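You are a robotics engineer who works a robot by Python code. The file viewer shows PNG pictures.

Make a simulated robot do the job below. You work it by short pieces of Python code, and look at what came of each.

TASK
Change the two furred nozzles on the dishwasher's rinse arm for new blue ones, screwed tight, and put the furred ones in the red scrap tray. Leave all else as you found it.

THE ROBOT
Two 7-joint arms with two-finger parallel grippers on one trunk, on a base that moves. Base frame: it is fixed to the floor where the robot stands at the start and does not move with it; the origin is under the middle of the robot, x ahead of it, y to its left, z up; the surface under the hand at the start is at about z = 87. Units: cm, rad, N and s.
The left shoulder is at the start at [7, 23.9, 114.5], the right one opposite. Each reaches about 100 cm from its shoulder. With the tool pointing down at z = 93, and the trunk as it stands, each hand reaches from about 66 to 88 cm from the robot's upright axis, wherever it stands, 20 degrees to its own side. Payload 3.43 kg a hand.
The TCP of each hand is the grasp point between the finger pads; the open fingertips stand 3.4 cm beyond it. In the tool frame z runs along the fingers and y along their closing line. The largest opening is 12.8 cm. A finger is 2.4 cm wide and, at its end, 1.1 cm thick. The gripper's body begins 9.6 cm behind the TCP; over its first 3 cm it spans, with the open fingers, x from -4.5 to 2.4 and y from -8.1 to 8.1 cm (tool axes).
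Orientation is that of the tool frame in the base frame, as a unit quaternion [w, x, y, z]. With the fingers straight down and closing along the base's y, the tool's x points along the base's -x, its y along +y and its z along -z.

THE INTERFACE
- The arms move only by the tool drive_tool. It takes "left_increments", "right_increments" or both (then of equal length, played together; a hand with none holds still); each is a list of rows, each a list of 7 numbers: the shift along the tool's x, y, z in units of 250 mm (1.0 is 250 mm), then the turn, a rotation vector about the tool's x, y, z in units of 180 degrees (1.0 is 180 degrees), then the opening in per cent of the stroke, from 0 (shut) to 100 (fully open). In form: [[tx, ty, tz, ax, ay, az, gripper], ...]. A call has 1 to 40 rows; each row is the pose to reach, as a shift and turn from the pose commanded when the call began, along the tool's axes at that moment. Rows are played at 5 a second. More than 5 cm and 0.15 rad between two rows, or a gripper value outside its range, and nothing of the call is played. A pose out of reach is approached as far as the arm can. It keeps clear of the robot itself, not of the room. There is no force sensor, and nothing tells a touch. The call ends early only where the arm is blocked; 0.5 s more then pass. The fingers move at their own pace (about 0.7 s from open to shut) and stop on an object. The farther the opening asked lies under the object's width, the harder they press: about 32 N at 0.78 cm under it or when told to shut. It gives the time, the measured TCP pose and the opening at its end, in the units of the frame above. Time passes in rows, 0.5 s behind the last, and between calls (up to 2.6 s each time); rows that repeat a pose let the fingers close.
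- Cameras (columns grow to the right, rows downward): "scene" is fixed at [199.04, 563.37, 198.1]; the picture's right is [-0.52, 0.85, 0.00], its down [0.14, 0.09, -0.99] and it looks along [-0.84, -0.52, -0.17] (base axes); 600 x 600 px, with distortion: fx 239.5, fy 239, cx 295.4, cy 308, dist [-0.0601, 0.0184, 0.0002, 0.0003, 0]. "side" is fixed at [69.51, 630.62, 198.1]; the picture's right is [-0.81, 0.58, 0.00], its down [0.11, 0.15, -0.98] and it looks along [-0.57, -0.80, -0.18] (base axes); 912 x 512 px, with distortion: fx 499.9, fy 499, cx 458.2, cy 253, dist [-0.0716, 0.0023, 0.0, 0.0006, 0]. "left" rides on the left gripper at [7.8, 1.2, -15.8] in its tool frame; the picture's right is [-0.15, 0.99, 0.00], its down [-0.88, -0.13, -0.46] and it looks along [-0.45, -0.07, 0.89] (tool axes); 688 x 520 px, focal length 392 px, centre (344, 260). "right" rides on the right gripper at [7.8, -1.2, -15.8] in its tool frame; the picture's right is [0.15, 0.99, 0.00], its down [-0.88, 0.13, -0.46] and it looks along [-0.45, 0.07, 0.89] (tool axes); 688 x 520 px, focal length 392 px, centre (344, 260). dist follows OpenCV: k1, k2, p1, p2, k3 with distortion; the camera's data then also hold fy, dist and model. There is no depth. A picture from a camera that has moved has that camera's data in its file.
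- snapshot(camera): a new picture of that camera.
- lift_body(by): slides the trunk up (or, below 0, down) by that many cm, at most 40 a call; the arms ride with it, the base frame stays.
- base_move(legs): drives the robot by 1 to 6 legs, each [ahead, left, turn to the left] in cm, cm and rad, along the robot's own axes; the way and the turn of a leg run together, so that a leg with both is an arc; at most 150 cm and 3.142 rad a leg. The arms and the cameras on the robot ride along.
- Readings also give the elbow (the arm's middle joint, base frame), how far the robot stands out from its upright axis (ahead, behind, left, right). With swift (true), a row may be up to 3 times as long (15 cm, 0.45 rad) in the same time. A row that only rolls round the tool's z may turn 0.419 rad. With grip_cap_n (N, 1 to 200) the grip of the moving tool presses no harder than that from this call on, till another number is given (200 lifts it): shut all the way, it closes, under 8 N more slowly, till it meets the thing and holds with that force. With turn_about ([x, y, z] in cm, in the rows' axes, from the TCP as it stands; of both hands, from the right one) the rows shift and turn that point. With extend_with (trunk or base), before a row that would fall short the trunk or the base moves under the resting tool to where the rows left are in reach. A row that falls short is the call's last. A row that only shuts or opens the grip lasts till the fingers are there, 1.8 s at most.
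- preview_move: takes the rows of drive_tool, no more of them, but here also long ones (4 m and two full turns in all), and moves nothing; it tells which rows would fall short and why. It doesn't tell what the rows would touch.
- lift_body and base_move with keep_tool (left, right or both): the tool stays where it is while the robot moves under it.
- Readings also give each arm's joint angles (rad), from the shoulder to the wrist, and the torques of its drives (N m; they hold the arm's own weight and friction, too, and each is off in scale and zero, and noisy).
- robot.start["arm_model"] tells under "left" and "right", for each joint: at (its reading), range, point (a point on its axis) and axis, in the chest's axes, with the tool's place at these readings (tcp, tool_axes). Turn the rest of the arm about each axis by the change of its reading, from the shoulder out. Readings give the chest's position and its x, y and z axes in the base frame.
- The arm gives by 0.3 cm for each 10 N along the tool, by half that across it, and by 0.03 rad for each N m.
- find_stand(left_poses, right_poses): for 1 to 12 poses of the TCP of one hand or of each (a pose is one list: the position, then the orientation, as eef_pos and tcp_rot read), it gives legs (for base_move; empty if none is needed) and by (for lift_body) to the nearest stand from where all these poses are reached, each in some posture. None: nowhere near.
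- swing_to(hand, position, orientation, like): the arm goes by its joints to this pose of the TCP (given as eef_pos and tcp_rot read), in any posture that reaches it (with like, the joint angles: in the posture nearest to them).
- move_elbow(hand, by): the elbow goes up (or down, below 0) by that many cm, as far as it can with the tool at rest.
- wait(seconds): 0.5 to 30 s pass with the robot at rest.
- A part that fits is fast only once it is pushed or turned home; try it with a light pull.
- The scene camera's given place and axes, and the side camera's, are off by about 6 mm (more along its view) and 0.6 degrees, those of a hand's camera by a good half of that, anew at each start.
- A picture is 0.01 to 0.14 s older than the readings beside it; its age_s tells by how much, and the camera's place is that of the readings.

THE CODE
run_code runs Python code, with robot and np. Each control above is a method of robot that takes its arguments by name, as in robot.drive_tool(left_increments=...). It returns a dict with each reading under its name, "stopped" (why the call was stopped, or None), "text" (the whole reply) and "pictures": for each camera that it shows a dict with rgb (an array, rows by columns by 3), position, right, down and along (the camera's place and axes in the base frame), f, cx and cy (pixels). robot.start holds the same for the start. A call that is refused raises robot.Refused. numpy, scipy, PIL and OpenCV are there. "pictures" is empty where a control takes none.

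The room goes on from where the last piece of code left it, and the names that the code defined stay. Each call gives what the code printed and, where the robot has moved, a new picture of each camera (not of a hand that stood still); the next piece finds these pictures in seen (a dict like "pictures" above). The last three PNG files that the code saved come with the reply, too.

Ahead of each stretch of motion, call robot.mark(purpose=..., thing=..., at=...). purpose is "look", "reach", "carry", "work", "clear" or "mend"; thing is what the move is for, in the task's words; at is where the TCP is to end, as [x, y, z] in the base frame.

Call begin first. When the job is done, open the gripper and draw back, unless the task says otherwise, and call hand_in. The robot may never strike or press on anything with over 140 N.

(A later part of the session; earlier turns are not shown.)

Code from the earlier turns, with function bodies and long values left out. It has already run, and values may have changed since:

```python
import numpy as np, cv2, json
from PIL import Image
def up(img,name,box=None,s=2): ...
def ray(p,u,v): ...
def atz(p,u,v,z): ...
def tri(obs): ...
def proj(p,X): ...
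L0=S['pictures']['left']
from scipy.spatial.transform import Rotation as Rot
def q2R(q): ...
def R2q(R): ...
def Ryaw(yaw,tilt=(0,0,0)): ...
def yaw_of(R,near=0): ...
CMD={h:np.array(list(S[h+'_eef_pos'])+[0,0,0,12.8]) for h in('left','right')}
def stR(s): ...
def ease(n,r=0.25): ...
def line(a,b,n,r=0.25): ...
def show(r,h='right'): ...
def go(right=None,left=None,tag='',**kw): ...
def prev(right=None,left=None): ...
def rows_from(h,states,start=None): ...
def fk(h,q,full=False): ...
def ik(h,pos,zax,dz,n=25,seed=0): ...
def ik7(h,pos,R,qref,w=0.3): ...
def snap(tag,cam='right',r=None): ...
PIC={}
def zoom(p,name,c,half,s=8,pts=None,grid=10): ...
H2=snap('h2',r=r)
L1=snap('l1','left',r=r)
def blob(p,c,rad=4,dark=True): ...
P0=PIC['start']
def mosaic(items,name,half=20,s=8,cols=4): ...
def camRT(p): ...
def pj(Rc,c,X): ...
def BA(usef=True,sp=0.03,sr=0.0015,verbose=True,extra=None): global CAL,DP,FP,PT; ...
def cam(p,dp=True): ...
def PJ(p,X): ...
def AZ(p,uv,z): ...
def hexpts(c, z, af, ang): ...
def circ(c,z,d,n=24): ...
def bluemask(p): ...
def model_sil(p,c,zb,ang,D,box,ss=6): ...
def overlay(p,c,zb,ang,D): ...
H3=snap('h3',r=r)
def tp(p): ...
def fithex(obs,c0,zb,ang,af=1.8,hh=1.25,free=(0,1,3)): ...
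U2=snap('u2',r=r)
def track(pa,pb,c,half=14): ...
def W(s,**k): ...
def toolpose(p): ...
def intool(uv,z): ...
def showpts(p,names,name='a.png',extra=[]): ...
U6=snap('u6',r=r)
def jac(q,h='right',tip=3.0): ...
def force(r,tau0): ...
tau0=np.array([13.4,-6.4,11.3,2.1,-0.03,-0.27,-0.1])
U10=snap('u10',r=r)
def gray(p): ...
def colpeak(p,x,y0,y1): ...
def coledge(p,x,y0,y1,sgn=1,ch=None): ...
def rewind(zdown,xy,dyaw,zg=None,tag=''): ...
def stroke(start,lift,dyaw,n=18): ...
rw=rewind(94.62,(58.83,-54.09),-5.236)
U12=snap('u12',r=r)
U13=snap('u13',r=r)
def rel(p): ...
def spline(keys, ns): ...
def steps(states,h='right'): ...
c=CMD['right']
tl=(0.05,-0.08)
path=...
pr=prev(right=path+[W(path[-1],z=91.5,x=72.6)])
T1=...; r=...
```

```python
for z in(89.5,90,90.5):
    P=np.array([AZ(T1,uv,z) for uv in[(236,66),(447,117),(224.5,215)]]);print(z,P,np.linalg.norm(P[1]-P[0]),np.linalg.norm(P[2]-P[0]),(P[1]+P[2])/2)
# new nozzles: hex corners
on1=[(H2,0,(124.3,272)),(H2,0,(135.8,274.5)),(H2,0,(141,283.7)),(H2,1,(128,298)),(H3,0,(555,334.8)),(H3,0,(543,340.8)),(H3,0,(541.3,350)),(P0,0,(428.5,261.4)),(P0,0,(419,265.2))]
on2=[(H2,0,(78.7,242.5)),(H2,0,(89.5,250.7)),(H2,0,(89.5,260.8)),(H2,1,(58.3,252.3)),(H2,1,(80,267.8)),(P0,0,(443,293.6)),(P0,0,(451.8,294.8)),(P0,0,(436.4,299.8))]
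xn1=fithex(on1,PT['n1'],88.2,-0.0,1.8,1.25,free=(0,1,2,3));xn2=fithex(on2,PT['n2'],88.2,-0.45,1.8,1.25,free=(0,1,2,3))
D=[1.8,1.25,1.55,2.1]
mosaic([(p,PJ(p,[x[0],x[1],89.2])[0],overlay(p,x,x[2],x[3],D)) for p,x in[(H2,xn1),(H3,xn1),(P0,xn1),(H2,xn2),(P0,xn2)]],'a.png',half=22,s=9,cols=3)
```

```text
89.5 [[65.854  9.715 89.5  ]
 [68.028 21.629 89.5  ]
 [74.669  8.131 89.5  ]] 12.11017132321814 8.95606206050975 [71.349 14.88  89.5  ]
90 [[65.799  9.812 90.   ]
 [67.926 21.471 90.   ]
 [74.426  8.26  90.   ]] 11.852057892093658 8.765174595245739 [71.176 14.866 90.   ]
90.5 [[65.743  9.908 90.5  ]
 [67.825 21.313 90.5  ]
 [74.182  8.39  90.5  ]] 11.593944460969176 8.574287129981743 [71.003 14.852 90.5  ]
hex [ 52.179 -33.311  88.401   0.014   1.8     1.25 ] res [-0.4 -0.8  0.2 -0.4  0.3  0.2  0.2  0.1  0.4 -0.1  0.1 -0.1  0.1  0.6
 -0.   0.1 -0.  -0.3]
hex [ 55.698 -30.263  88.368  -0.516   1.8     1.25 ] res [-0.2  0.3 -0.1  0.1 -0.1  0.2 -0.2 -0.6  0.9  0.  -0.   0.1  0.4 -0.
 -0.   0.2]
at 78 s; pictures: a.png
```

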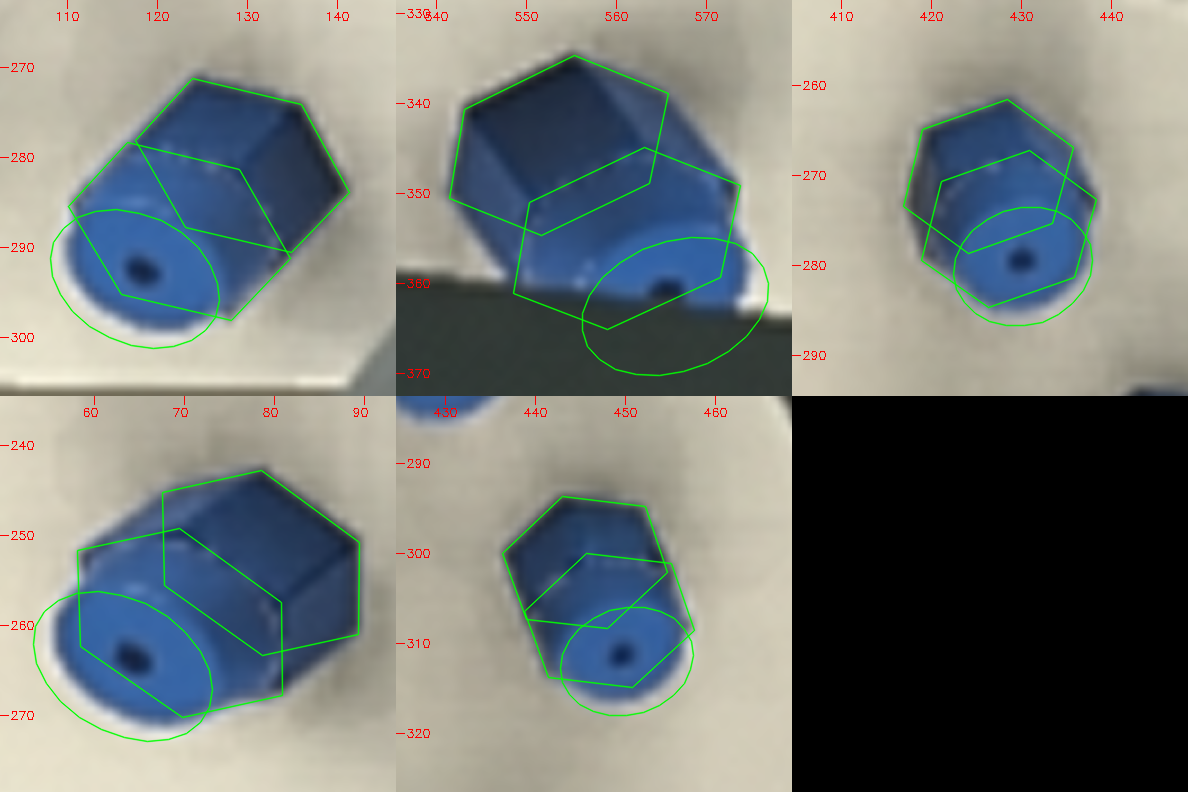

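```python
c=CMD['right'];t=W(c,x=72.2,y=15.2,z=91.55)
r=go(right=line(c,t,7,0.35)+[t,W(t,op=3.4),W(t,op=3.4)],tag='drop1')
T2=snap('t2',r=r)
zoom(T2,'a.png',(340,200),(100,80),5)
```

```text
t 80.4 stopped None right pos [72.12 15.14 91.44] err [-0.08 -0.06 -0.11] yaw -0.100 (cmd -0.100) zaxis [ 0.082  0.048 -0.995] open 3.35
   q [ 1.641 -0.195 -1.71   0.796 -1.457  1.417 -2.053] tau [22.17  0.31  7.36  1.74 -0.06 -0.33 -0.13] elbow [ 48.37 -12.53 116.8 ]
at 80 s; pictures: scene, right, side, a.png
```

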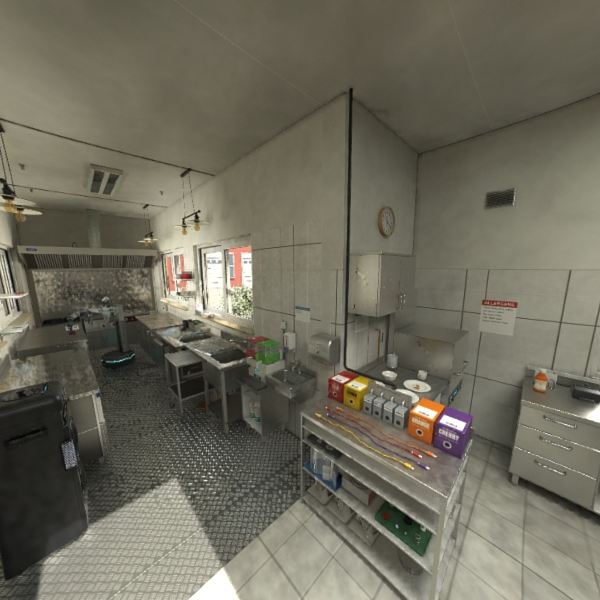

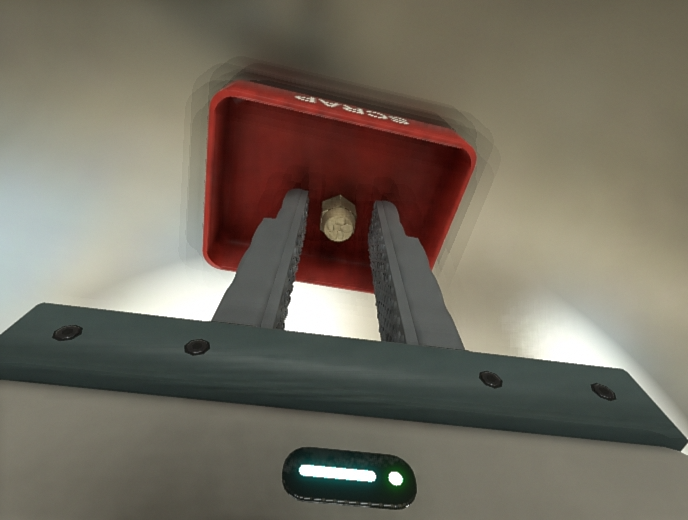

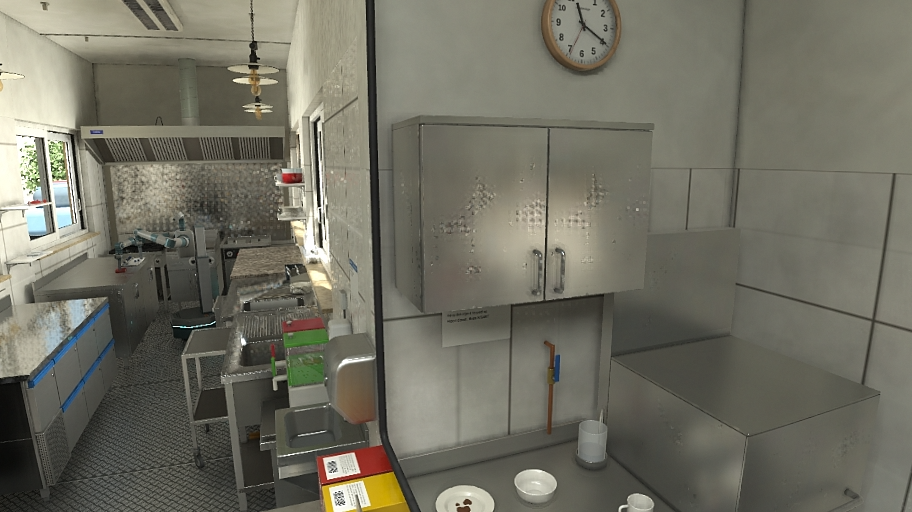

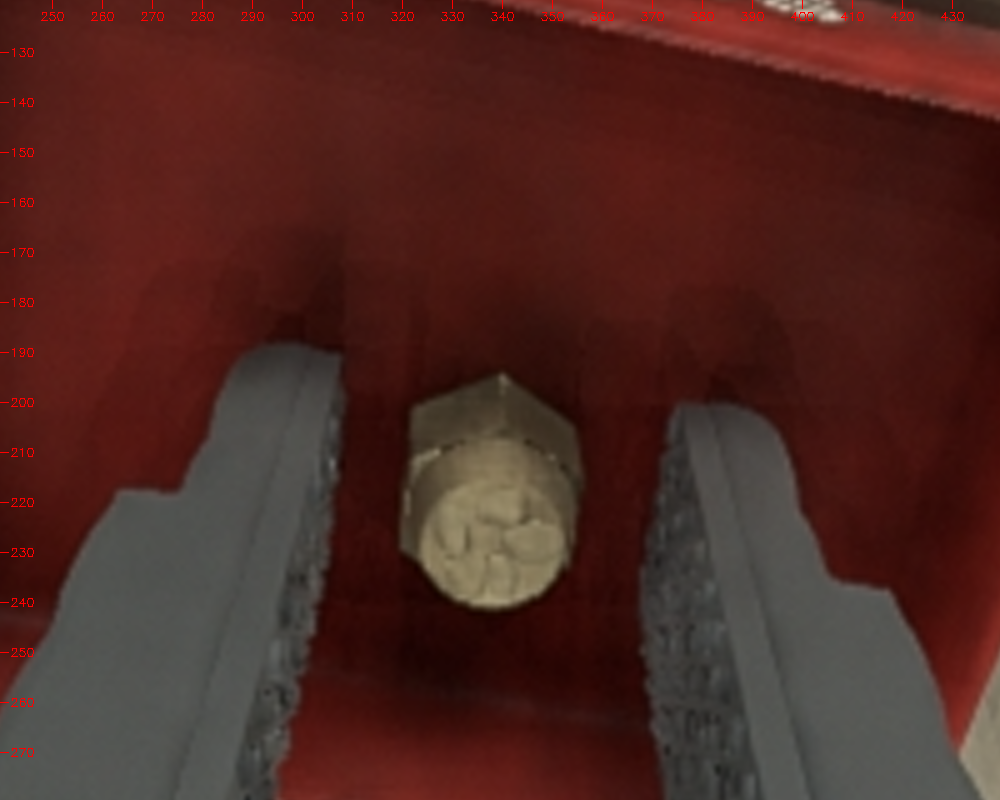

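```python
c=CMD['right']
robot.mark(purpose='reach',thing='new blue nozzle',at=[52.2,-33.3,92.15])
path=spline([c,W(c,z=96.5,x=71.7,y=14.8),W(c,x=67.5,y=4,z=100,tx=0.03,ty=-0.05),W(c,x=54.5,y=-27.5,z=99.5,yaw=0.014,tx=0,ty=0),W(c,x=52.2,y=-33.3,z=95.6,yaw=0.014,tx=0,ty=0)],[4,5,10,6])
steps(path);pr=prev(right=path)
if 'every row' in pr['text']:
    r=go(right=path,tag='n1hover');print(force(r,tau0)[0])
    N1=snap('n1h',r=r);tp(N1)
    zoom(N1,'a.png',(340,205),(45,45),11,pts=overlay(N1,xn1,xn1[2],xn1[3],[1.8,1.25,1.45,1.9]))
    zoom(N1,'b.png',(340,205),(30,30),16)
```

```text
rows 25 max step 4.09 cm 0.018 rad
every row is in reach
t 86.7 stopped None right pos [ 52.22 -33.45  95.42] err [ 0.02 -0.15 -0.18] yaw 0.016 (cmd 0.014) zaxis [ 0.    -0.002 -1.   ] open 3.35
   q [ 1.813  1.051 -1.752  2.049 -1.456  1.541 -2.169] tau [13.08 -3.84 10.83  1.76  0.02 -0.21 -0.1 ] elbow [ 30.33 -59.48 119.79]
[0.243 0.516 0.775]
n1h tool from cam [ 52.169 -33.386  95.427] cmd [ 52.2   -33.3    95.6     0.014] yaw 0.0140 [ 0.    -0.002 -1.   ]
at 87 s; pictures: scene, right, side, a.png, b.png
```

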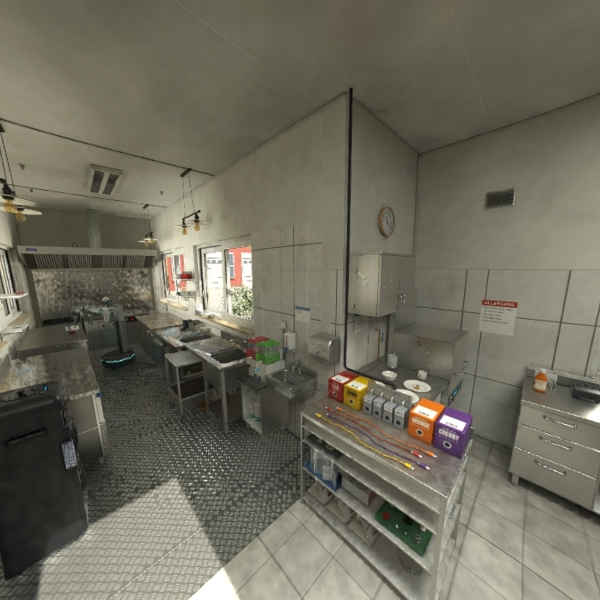

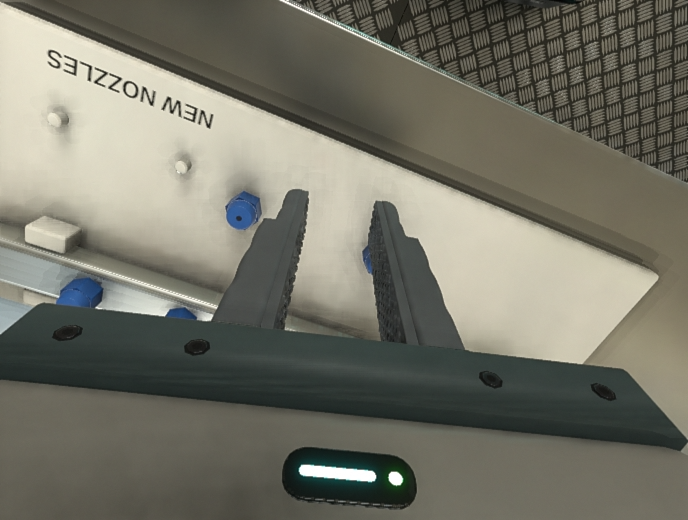

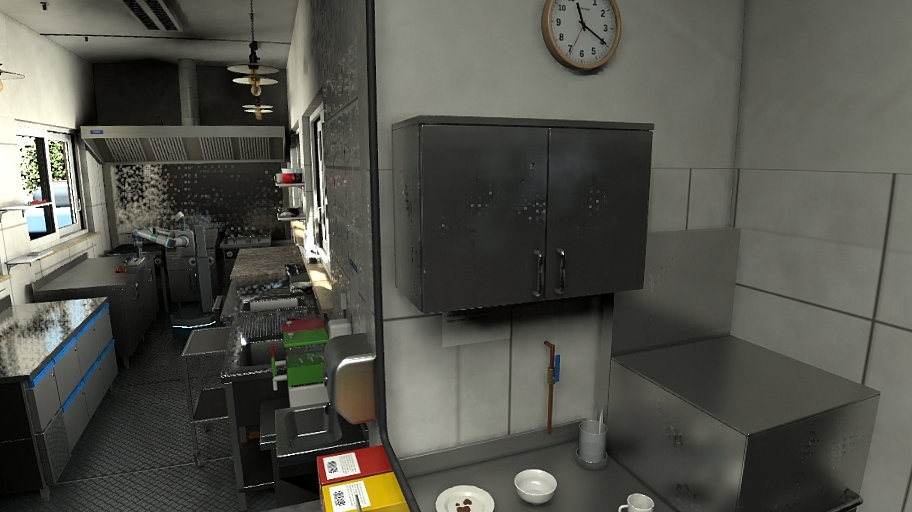

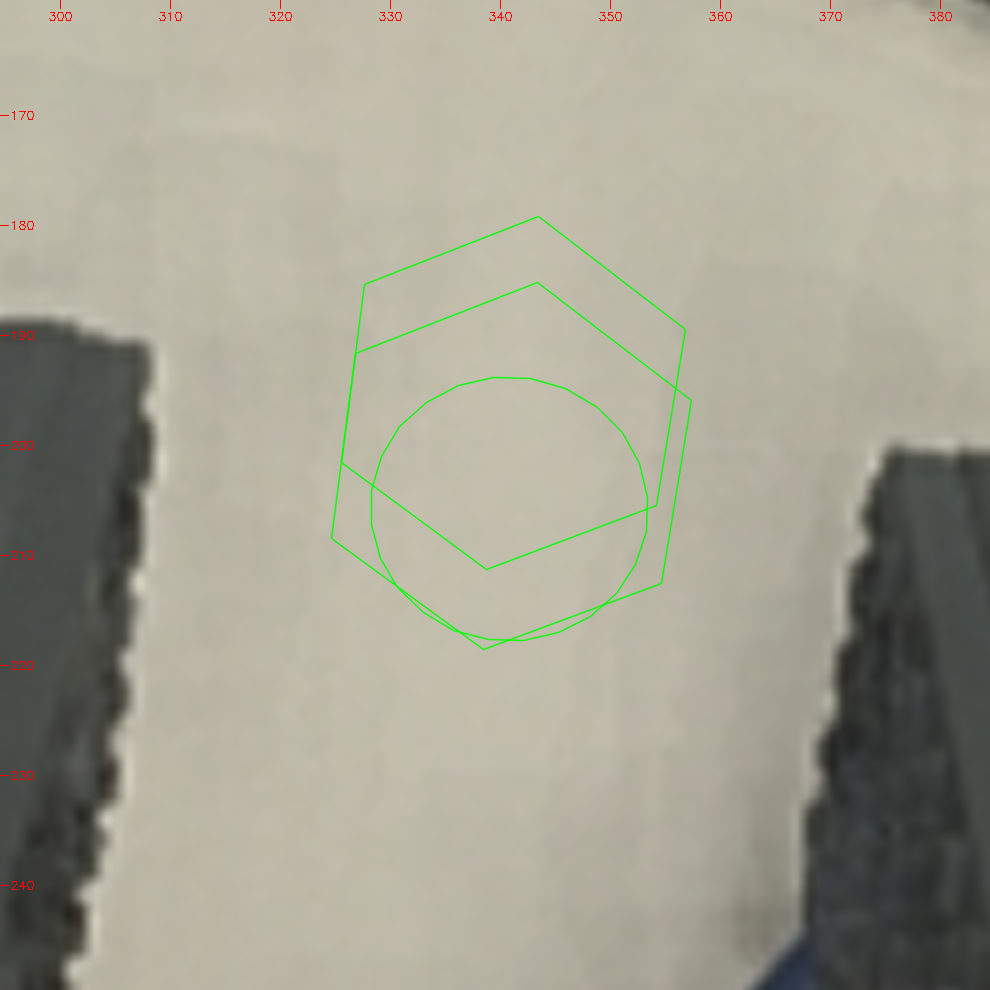

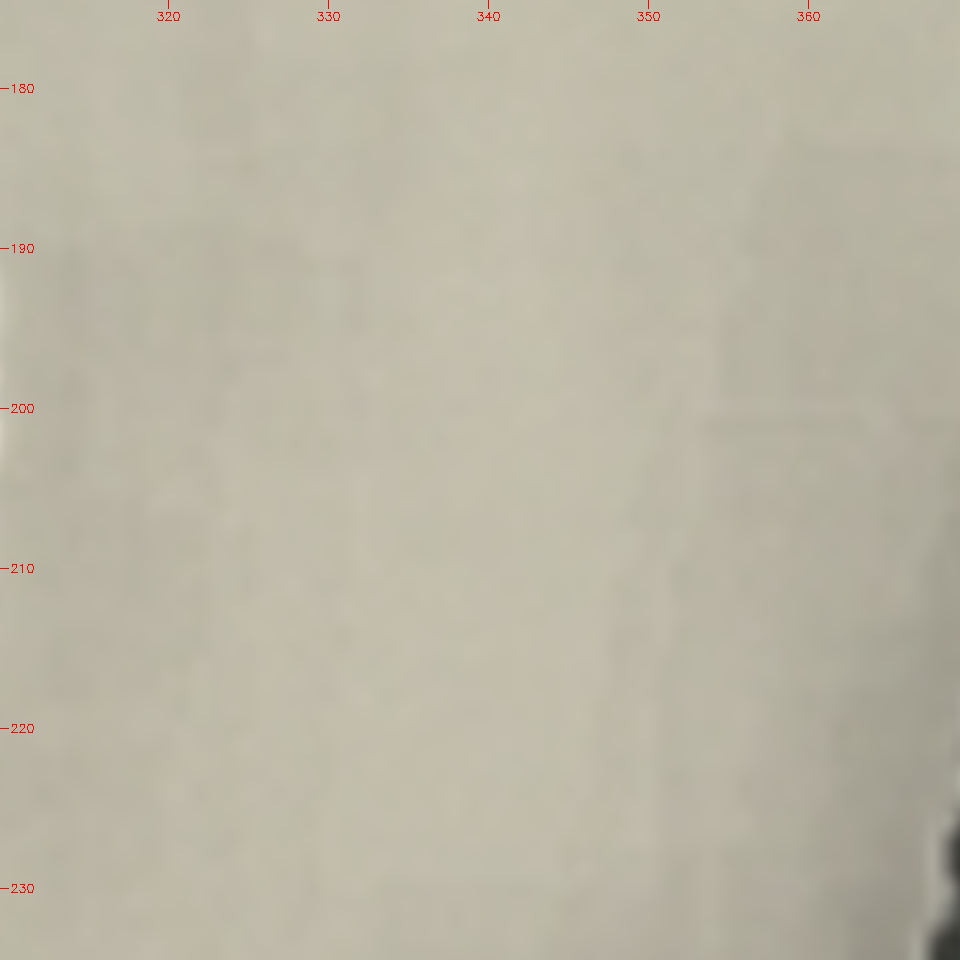

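```python
d1=blob(N1,(239,218),4);print(d1,AZ(N1,d1,90.33))
Xn=AZ(N1,d1,90.33)
for k in('u12','u13'): print(k,PJ(PIC[k],Xn),PJ(PIC[k],PT['n1']))
for n in('p1','p2','b2','b3','n2'): print(n,PJ(N1,PT[n]))
Image.fromarray(np.hstack([np.asarray(U13['rgb']),np.asarray(U12['rgb'])]).astype(np.uint8)).save('a.png')
mosaic([(N1,(243,211),[d1]),(N1,(372,258),overlay(N1,xn2,xn2[2],xn2[3],[1.8,1.25,1.45,1.9])),(N1,(57,119),[PJ(N1,PT['p1'])]),(N1,(182,166),[PJ(N1,PT['p2'])]),(N1,(80,293),overlay(N1,PT['b2'],90.7,-0.23,[1.8,1.25,1.45,1.9])),(N1,(180,315),overlay(N1,PT['b3'],90.7,-0.23,[1.8,1.25,1.45,1.9]))],'b.png',half=25,s=9,cols=3)
```

```text
[238.42  218.014] [ 53.833 -39.085  90.33 ]
u12 [[477.597 377.945]] [[513.038 426.505]]
u13 [[628.626 172.849]] [[743.591 163.465]]
p1 [[ 53.985 118.908]]
p2 [[180.498 166.315]]
b2 [[ 66.806 309.36 ]]
b3 [[168.634 340.299]]
n2 [[380.478 266.874]]
at 87 s; pictures: a.png, b.png
```

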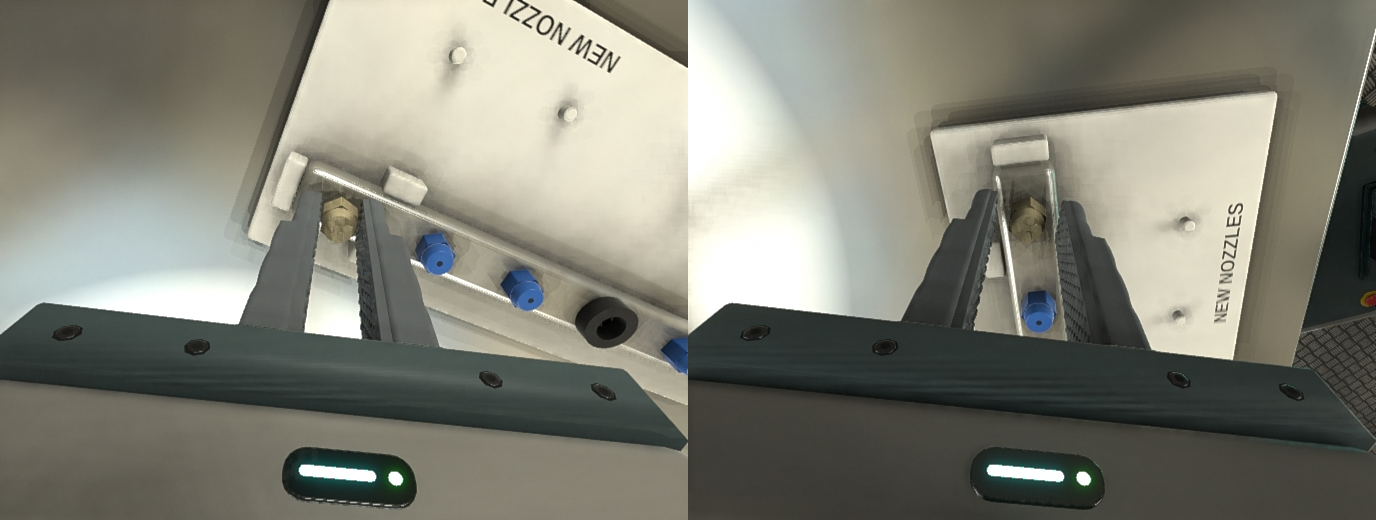

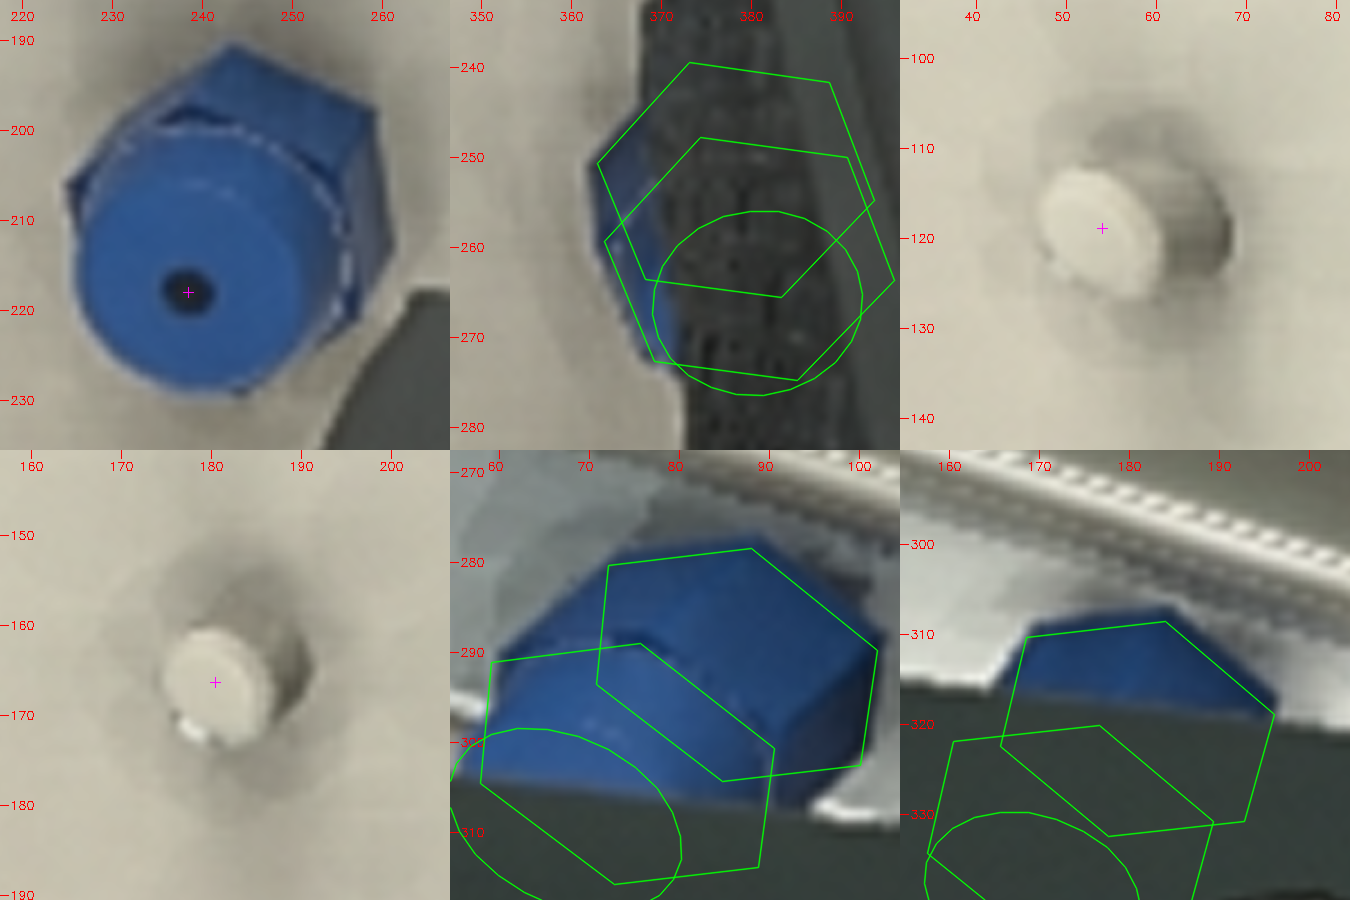

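```python
on=[(N1,0,(243.3,190.3)),(N1,0,(259,197.7)),(N1,0,(261.3,212.7)),(N1,1,(224.7,206)),(N1,1,(244.3,229.7)),(N1,1,(257.6,220.6))]
xn=fithex(on,Xn,88.38,-0.15,1.8,1.25)
c=CMD['right'];ez=np.array(toolpose(N1)[1])-c[:3];print('pose err',ez)
robot.mark(purpose='reach',thing='new blue nozzle',at=[xn[0],xn[1],92.15])
t=W(c,x=xn[0],y=xn[1]+0.05,z=94.8,yaw=xn[3])
r=go(right=line(c,t,6,0.4),tag='n1hover2')
N2=snap('n1h2',r=r);tp(N2)
zoom(N2,'a.png',(340,205),(45,45),11,pts=overlay(N2,xn,xn[2],xn[3],[1.8,1.25,1.45,1.9]))
zoom(N2,'b.png',(340,205),(30,30),16)
```

```text
hex [ 53.809 -39.081  88.38    0.216   1.8     1.25 ] res [-0.2 -0.1 -0.1 -0.2  0.2  0.6 -0.  -0.1  0.1 -0.3  0.   0.1]
pose err [-0.031 -0.086 -0.173]
t 88.3 stopped None right pos [ 53.93 -39.09  94.78] err [ 0.121 -0.059 -0.02 ] yaw 0.210 (cmd 0.216) zaxis [-0.008 -0.001 -1.   ] open 3.35
   q [ 1.785  1.124 -1.74   1.941 -1.473  1.562 -2.545] tau [13.61 -3.61 10.57  2.55 -0.12 -0.18 -0.08] elbow [ 28.17 -61.14 118.89]
n1h2 tool from cam [ 53.841 -39.002  94.762] cmd [ 53.809 -39.031  94.8     0.216] yaw 0.2106 [-0.008  0.001 -1.   ]
at 88 s; pictures: scene, right, side, a.png, b.png
```

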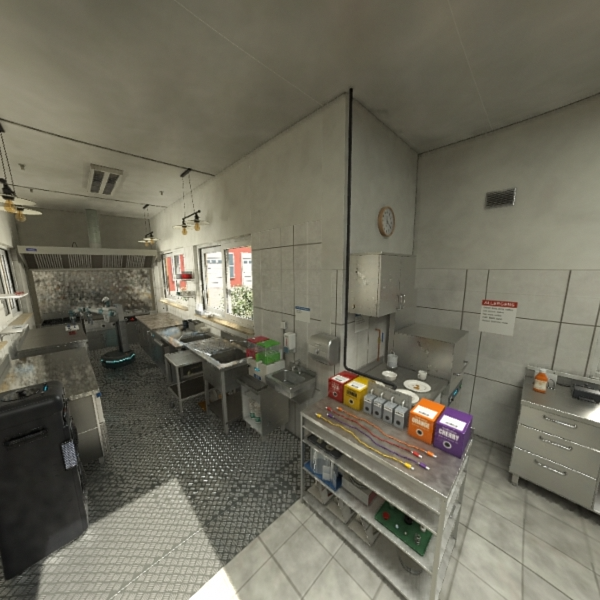

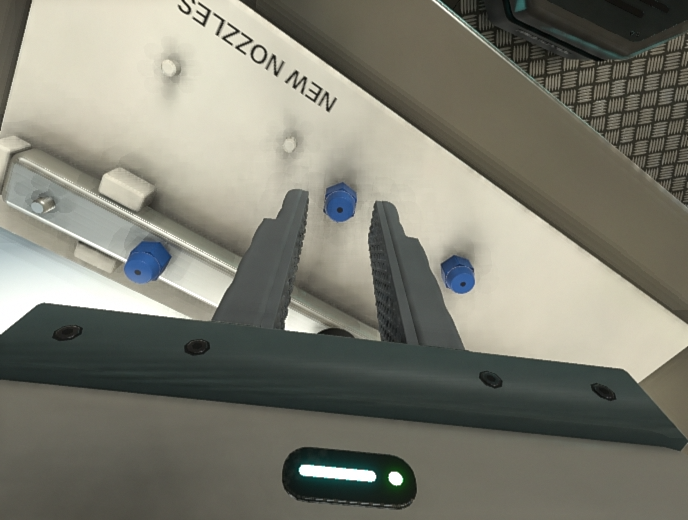

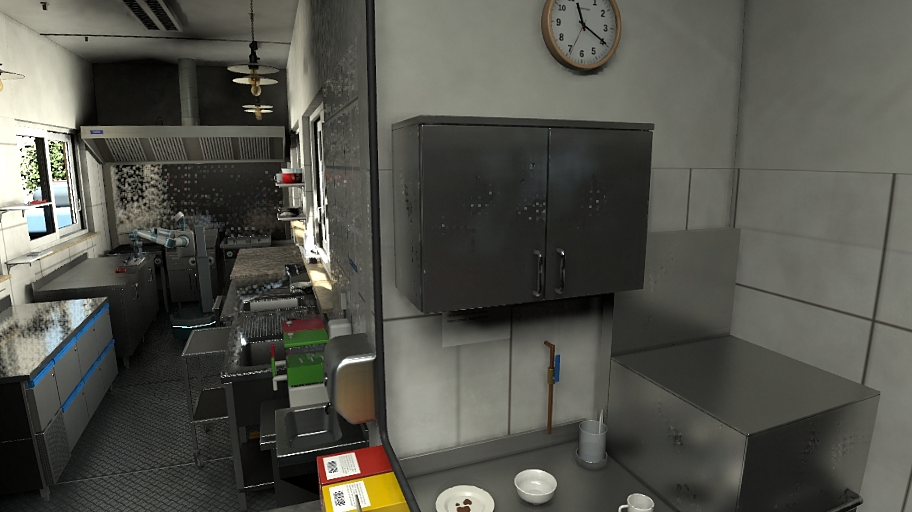

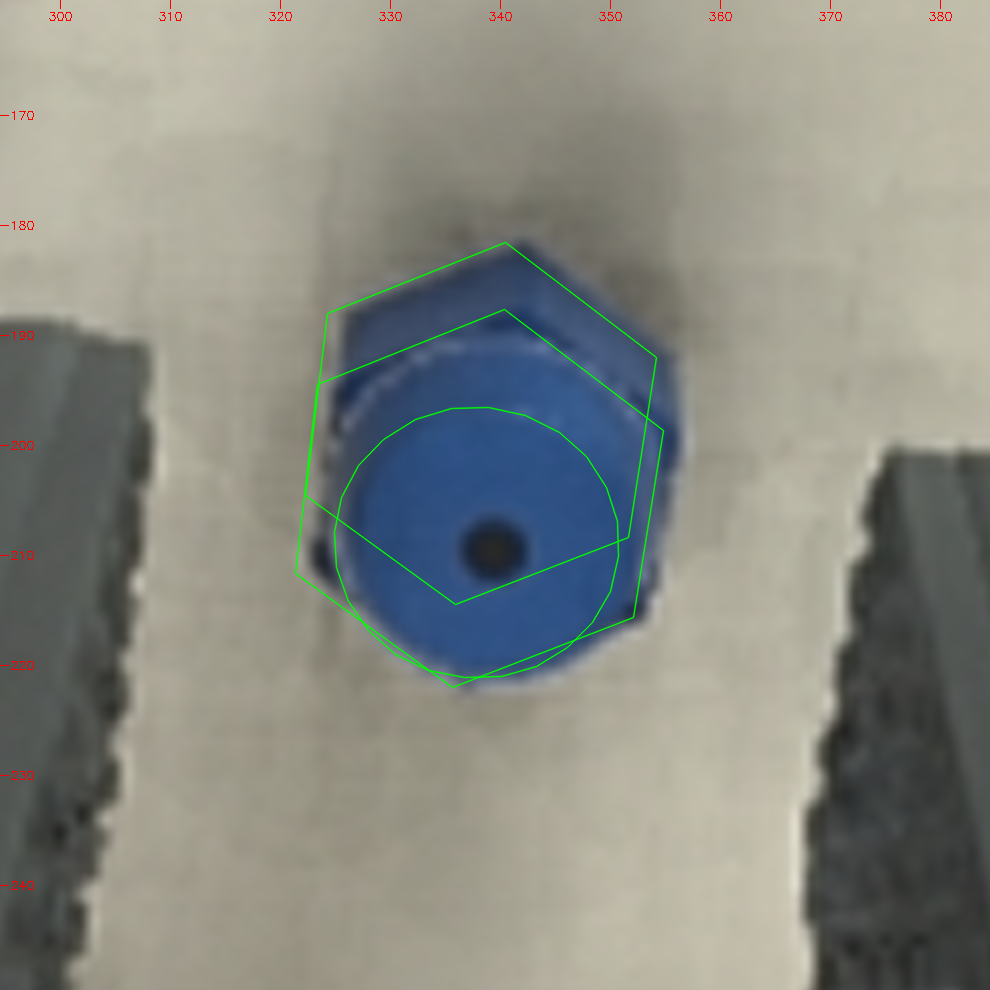

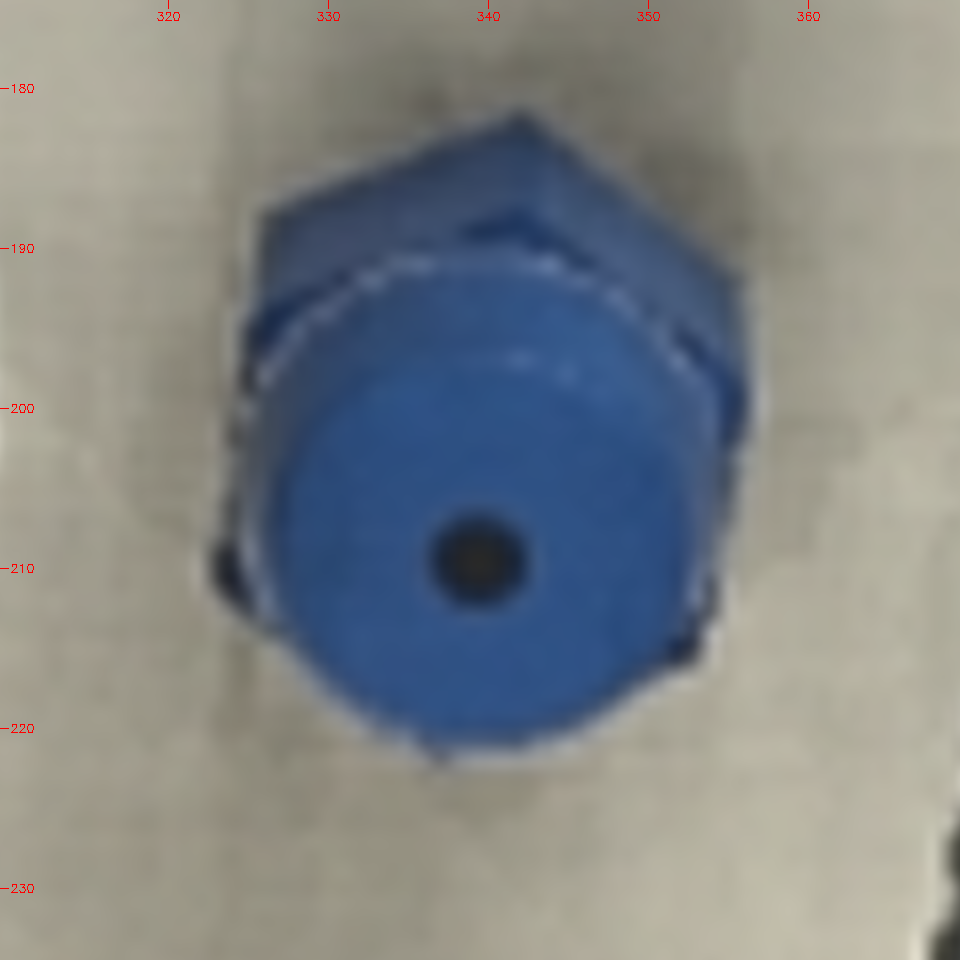

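```python
d=blob(N2,(339.4,209.5),5);R,T=toolpose(N2);print(d,'in tool',intool(d,T[2]-90.33),'world',AZ(N2,d,90.33),'tool axis at foot',T+R[:,2]*(T[2]-88.4))
on=[(N2,0,(342.1,181.4)),(N2,0,(325.5,187.9)),(N2,0,(355.9,191.8)),(N2,1,(322.6,211.6)),(N2,1,(352.9,215.8)),(N2,1,(336.9,222.4))]
xn=fithex(on,Xn,88.38,0.21,1.8,1.25)
db2=blob(N2,(135,269),4);dn2=blob(N2,(461,281),4);print(db2,AZ(N2,db2,92.62),dn2,AZ(N2,dn2,90.33))
zoom(N2,'a.png',(45,200),(35,30),14,pts=[PJ(N2,circ((58.82,-54.14),90.68,0.8)),PJ(N2,circ((58.82,-54.14),91.4,0.8))])
zoom(N2,'b.png',(45,200),(35,30),14)
mosaic([(N2,(170,67),[PJ(N2,PT['p1'])]),(N2,(290,145),[PJ(N2,PT['p2'])]),(N2,(147,262),[db2]),(N2,(458,274),[dn2])],'c.png',half=25,s=7)
```

```text
[339.412 209.613] in tool [0.011 0.009 4.432] world [ 53.795 -38.992  90.33 ] tool axis at foot [ 53.793 -38.996  88.4  ]
hex [ 53.783 -39.009  88.38    0.207   1.8     1.25 ] res [-0.2  0.2  0.2  0.  -0.3  0.3  0.  -0.1  0.5 -0.  -0.1 -0.4]
[137.253 271.991] [ 60.067 -48.227  92.62 ] [462.587 283.702] [ 55.691 -30.261  90.33 ]
at 88 s; pictures: a.png, b.png, c.png
```

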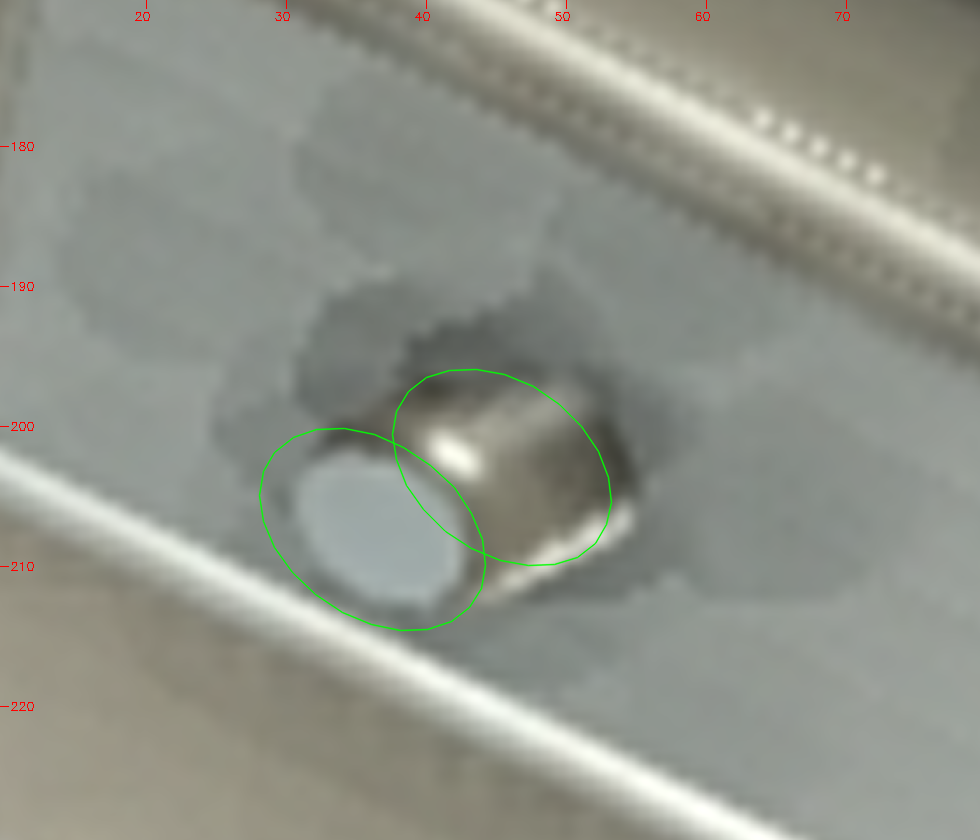

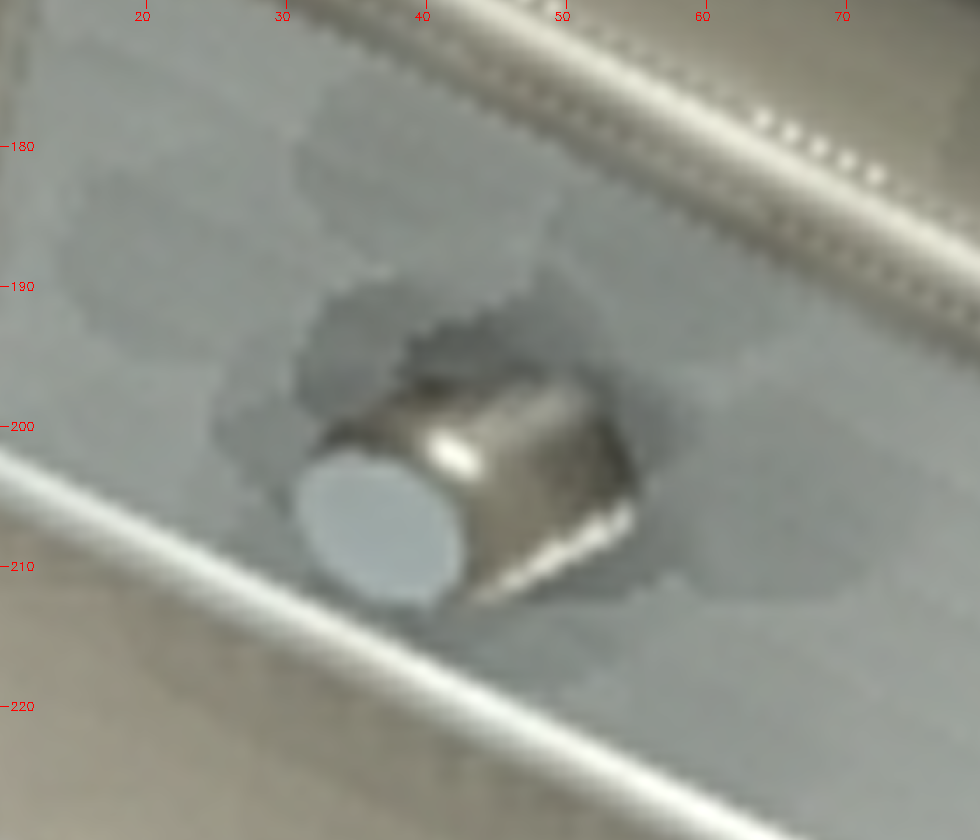

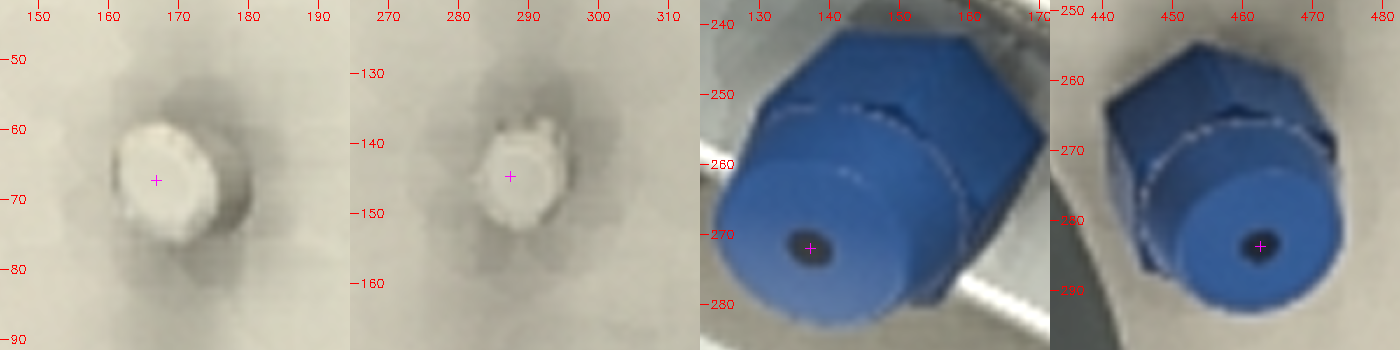

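```python
c=CMD['right'];t=W(c,z=92.12,x=c[0]-0.03,yaw=0.212,op=2.8)
r=go(right=line(c,t,5,0.35)+[t,W(t,op=0),W(t,op=0)],tag='gripn1');print(force(r,tau0)[0])
N3=snap('n1g',r=r);tp(N3)
d=blob(N3,(338,227),5);R,T=toolpose(N3);print(d,'in tool',intool(d,T[2]-90.33))
zoom(N3,'a.png',(340,215),(35,40),12,pts=[d])
```

```text
t 90.4 stopped None right pos [ 53.8  -38.96  92.17] err [0.021 0.071 0.05 ] yaw 0.208 (cmd 0.212) zaxis [-0.004  0.002 -1.   ] open 1.98
   q [ 1.773  1.126 -1.791  1.95  -1.501  1.503 -2.538] tau [13.58 -4.17 11.09  2.46  0.08 -0.26 -0.08] elbow [ 27.99 -61.13 118.06]
[ 0.506  0.02  -0.088]
n1g tool from cam [ 53.805 -39.015  92.18 ] cmd [ 53.779 -39.031  92.12    0.212] yaw 0.2077 [-0.004  0.003 -1.   ]
[338.547 229.27 ] in tool [-0.084  0.004  1.85 ]
at 90 s; pictures: scene, right, side, a.png
```

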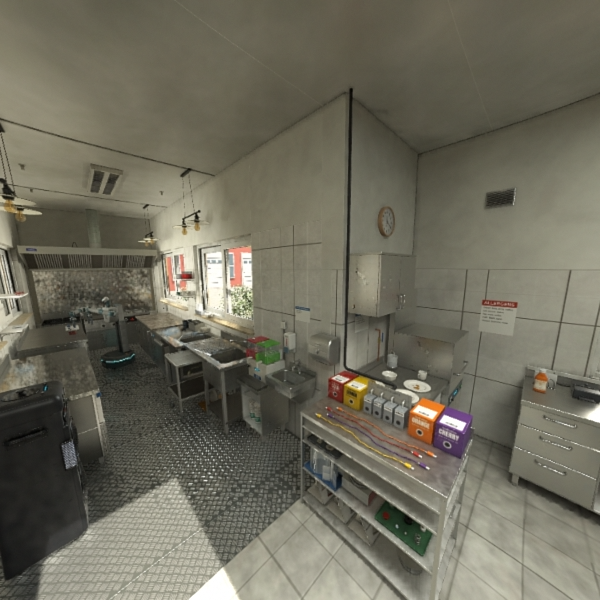

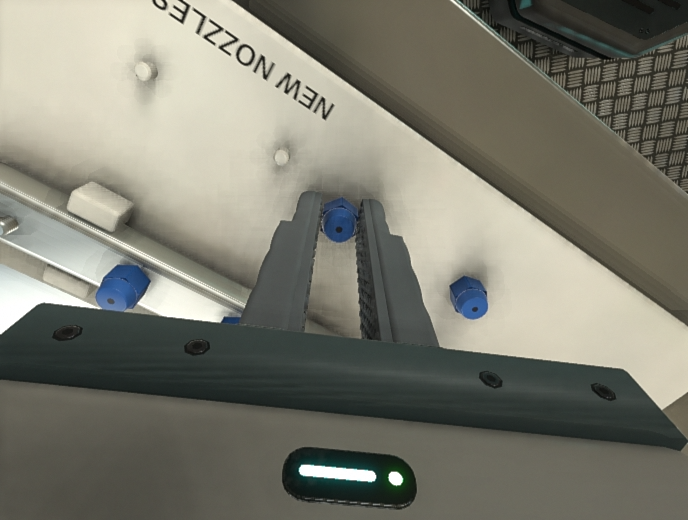

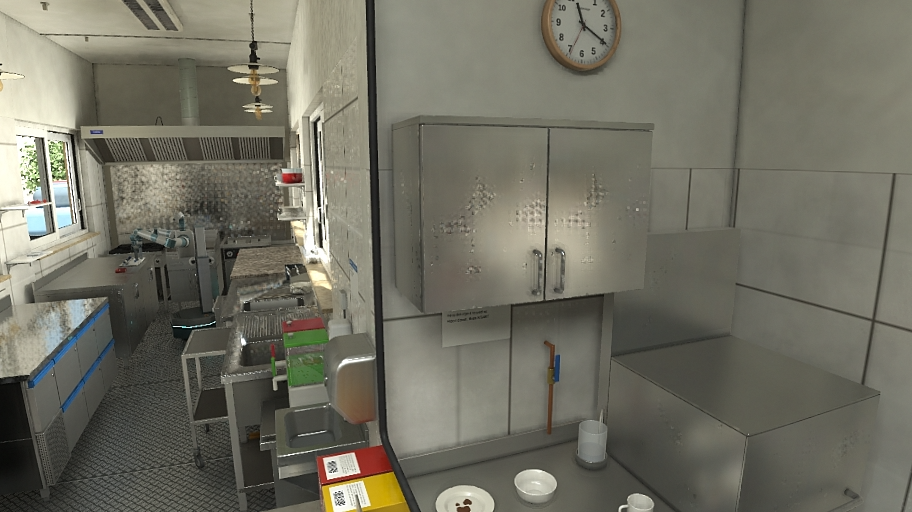

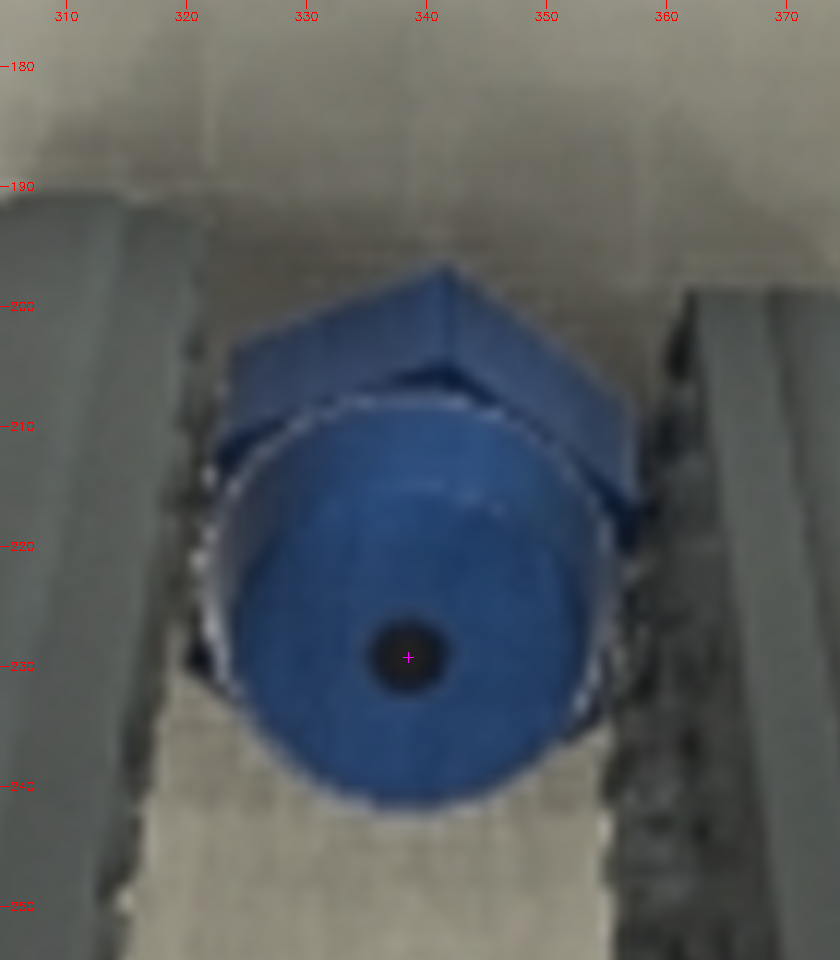

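```python
c=CMD['right']
robot.mark(purpose='carry',thing='new blue nozzle onto the outer stud of the rinse arm',at=[58.82,-54.1,94.7])
path=spline([c,W(c,z=95.3),W(c,x=55.2,y=-47,z=98,yaw=0.12),W(c,x=58.6,y=-53.8,z=97.3,yaw=0.05),W(c,x=58.81,y=-54.08,z=95.8,yaw=0.05)],[4,4,5,4])
steps(path)
r=go(right=path,tag='hoverA');print(force(r,tau0)[0])
M1=snap('m1',r=r);tp(M1)
db2=blob(M1,PJ(M1,PT['b2'])[0],5);db3=blob(M1,PJ(M1,PT['b3'])[0],5);dn=blob(M1,(338,229),5)
print(db2,db3,dn)
def studfrom(p,d2,d3,z=92.62):
    a=AZ(p,d2,z);b=AZ(p,d3,z);u=(a-b)/np.linalg.norm(a-b);print('  ',p['tag'],'b2',a,'b3',b,'spacing %.3f'%np.linalg.norm(a-b));return a+6*u
for p in(U2,U13,M1):
    s=studfrom(p,blob(p,PJ(p,PT['b2'])[0],5),blob(p,PJ(p,PT['b3'])[0],5));R,T=toolpose(p)
    if p['tag'] in DP: T=T+DP[p['tag']][:3]
    s[2]=91.0;print(p['tag'],'stud',s,'in tool',R.T@(s-T))
Image.fromarray(np.vstack([zoom(p,None,(380,225),(110,60),5) for p in(U13,M1)])).save('a.png')
```

```text
rows 17 max step 2.77 cm 0.031 rad
t 94.2 stopped None right pos [ 58.88 -54.2   95.79] err [ 0.07 -0.12 -0.01] yaw 0.048 (cmd 0.050) zaxis [-0.002 -0.    -1.   ] open 1.98
   q [ 1.792  1.182 -1.744  1.531 -1.491  1.606 -2.847] tau [13.25 -4.25 11.15  2.45 -0.07 -0.26 -0.11] elbow [ 25.89 -62.36 118.37]
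[0.219 0.339 0.582]
m1 tool from cam [ 58.878 -54.18   95.762] cmd [ 58.81 -54.08  95.8    0.05] yaw 0.0472 [-0.003 -0.    -1.   ]
[437.88  257.072] [526.71  293.859] [338.572 229.233]
   u2 b2 [ 60.27 -48.21  92.62] b3 [ 61.555 -42.357  92.62 ] spacing 5.992
u2 stud [ 58.983 -54.07   91.   ] in tool [-0.102  0.045  3.544]
   u13 b2 [ 60.101 -48.37   92.62 ] b3 [ 61.39  -42.539  92.62 ] spacing 5.971
u13 stud [ 58.806 -54.228  91.   ] in tool [-0.019 -0.046  4.216]
   m1 b2 [ 60.091 -48.367  92.62 ] b3 [ 61.423 -42.567  92.62 ] spacing 5.951
m1 stud [ 58.747 -54.214  91.   ] in tool [ 0.116 -0.027  4.763]
at 94 s; pictures: scene, right, side, a.png
```

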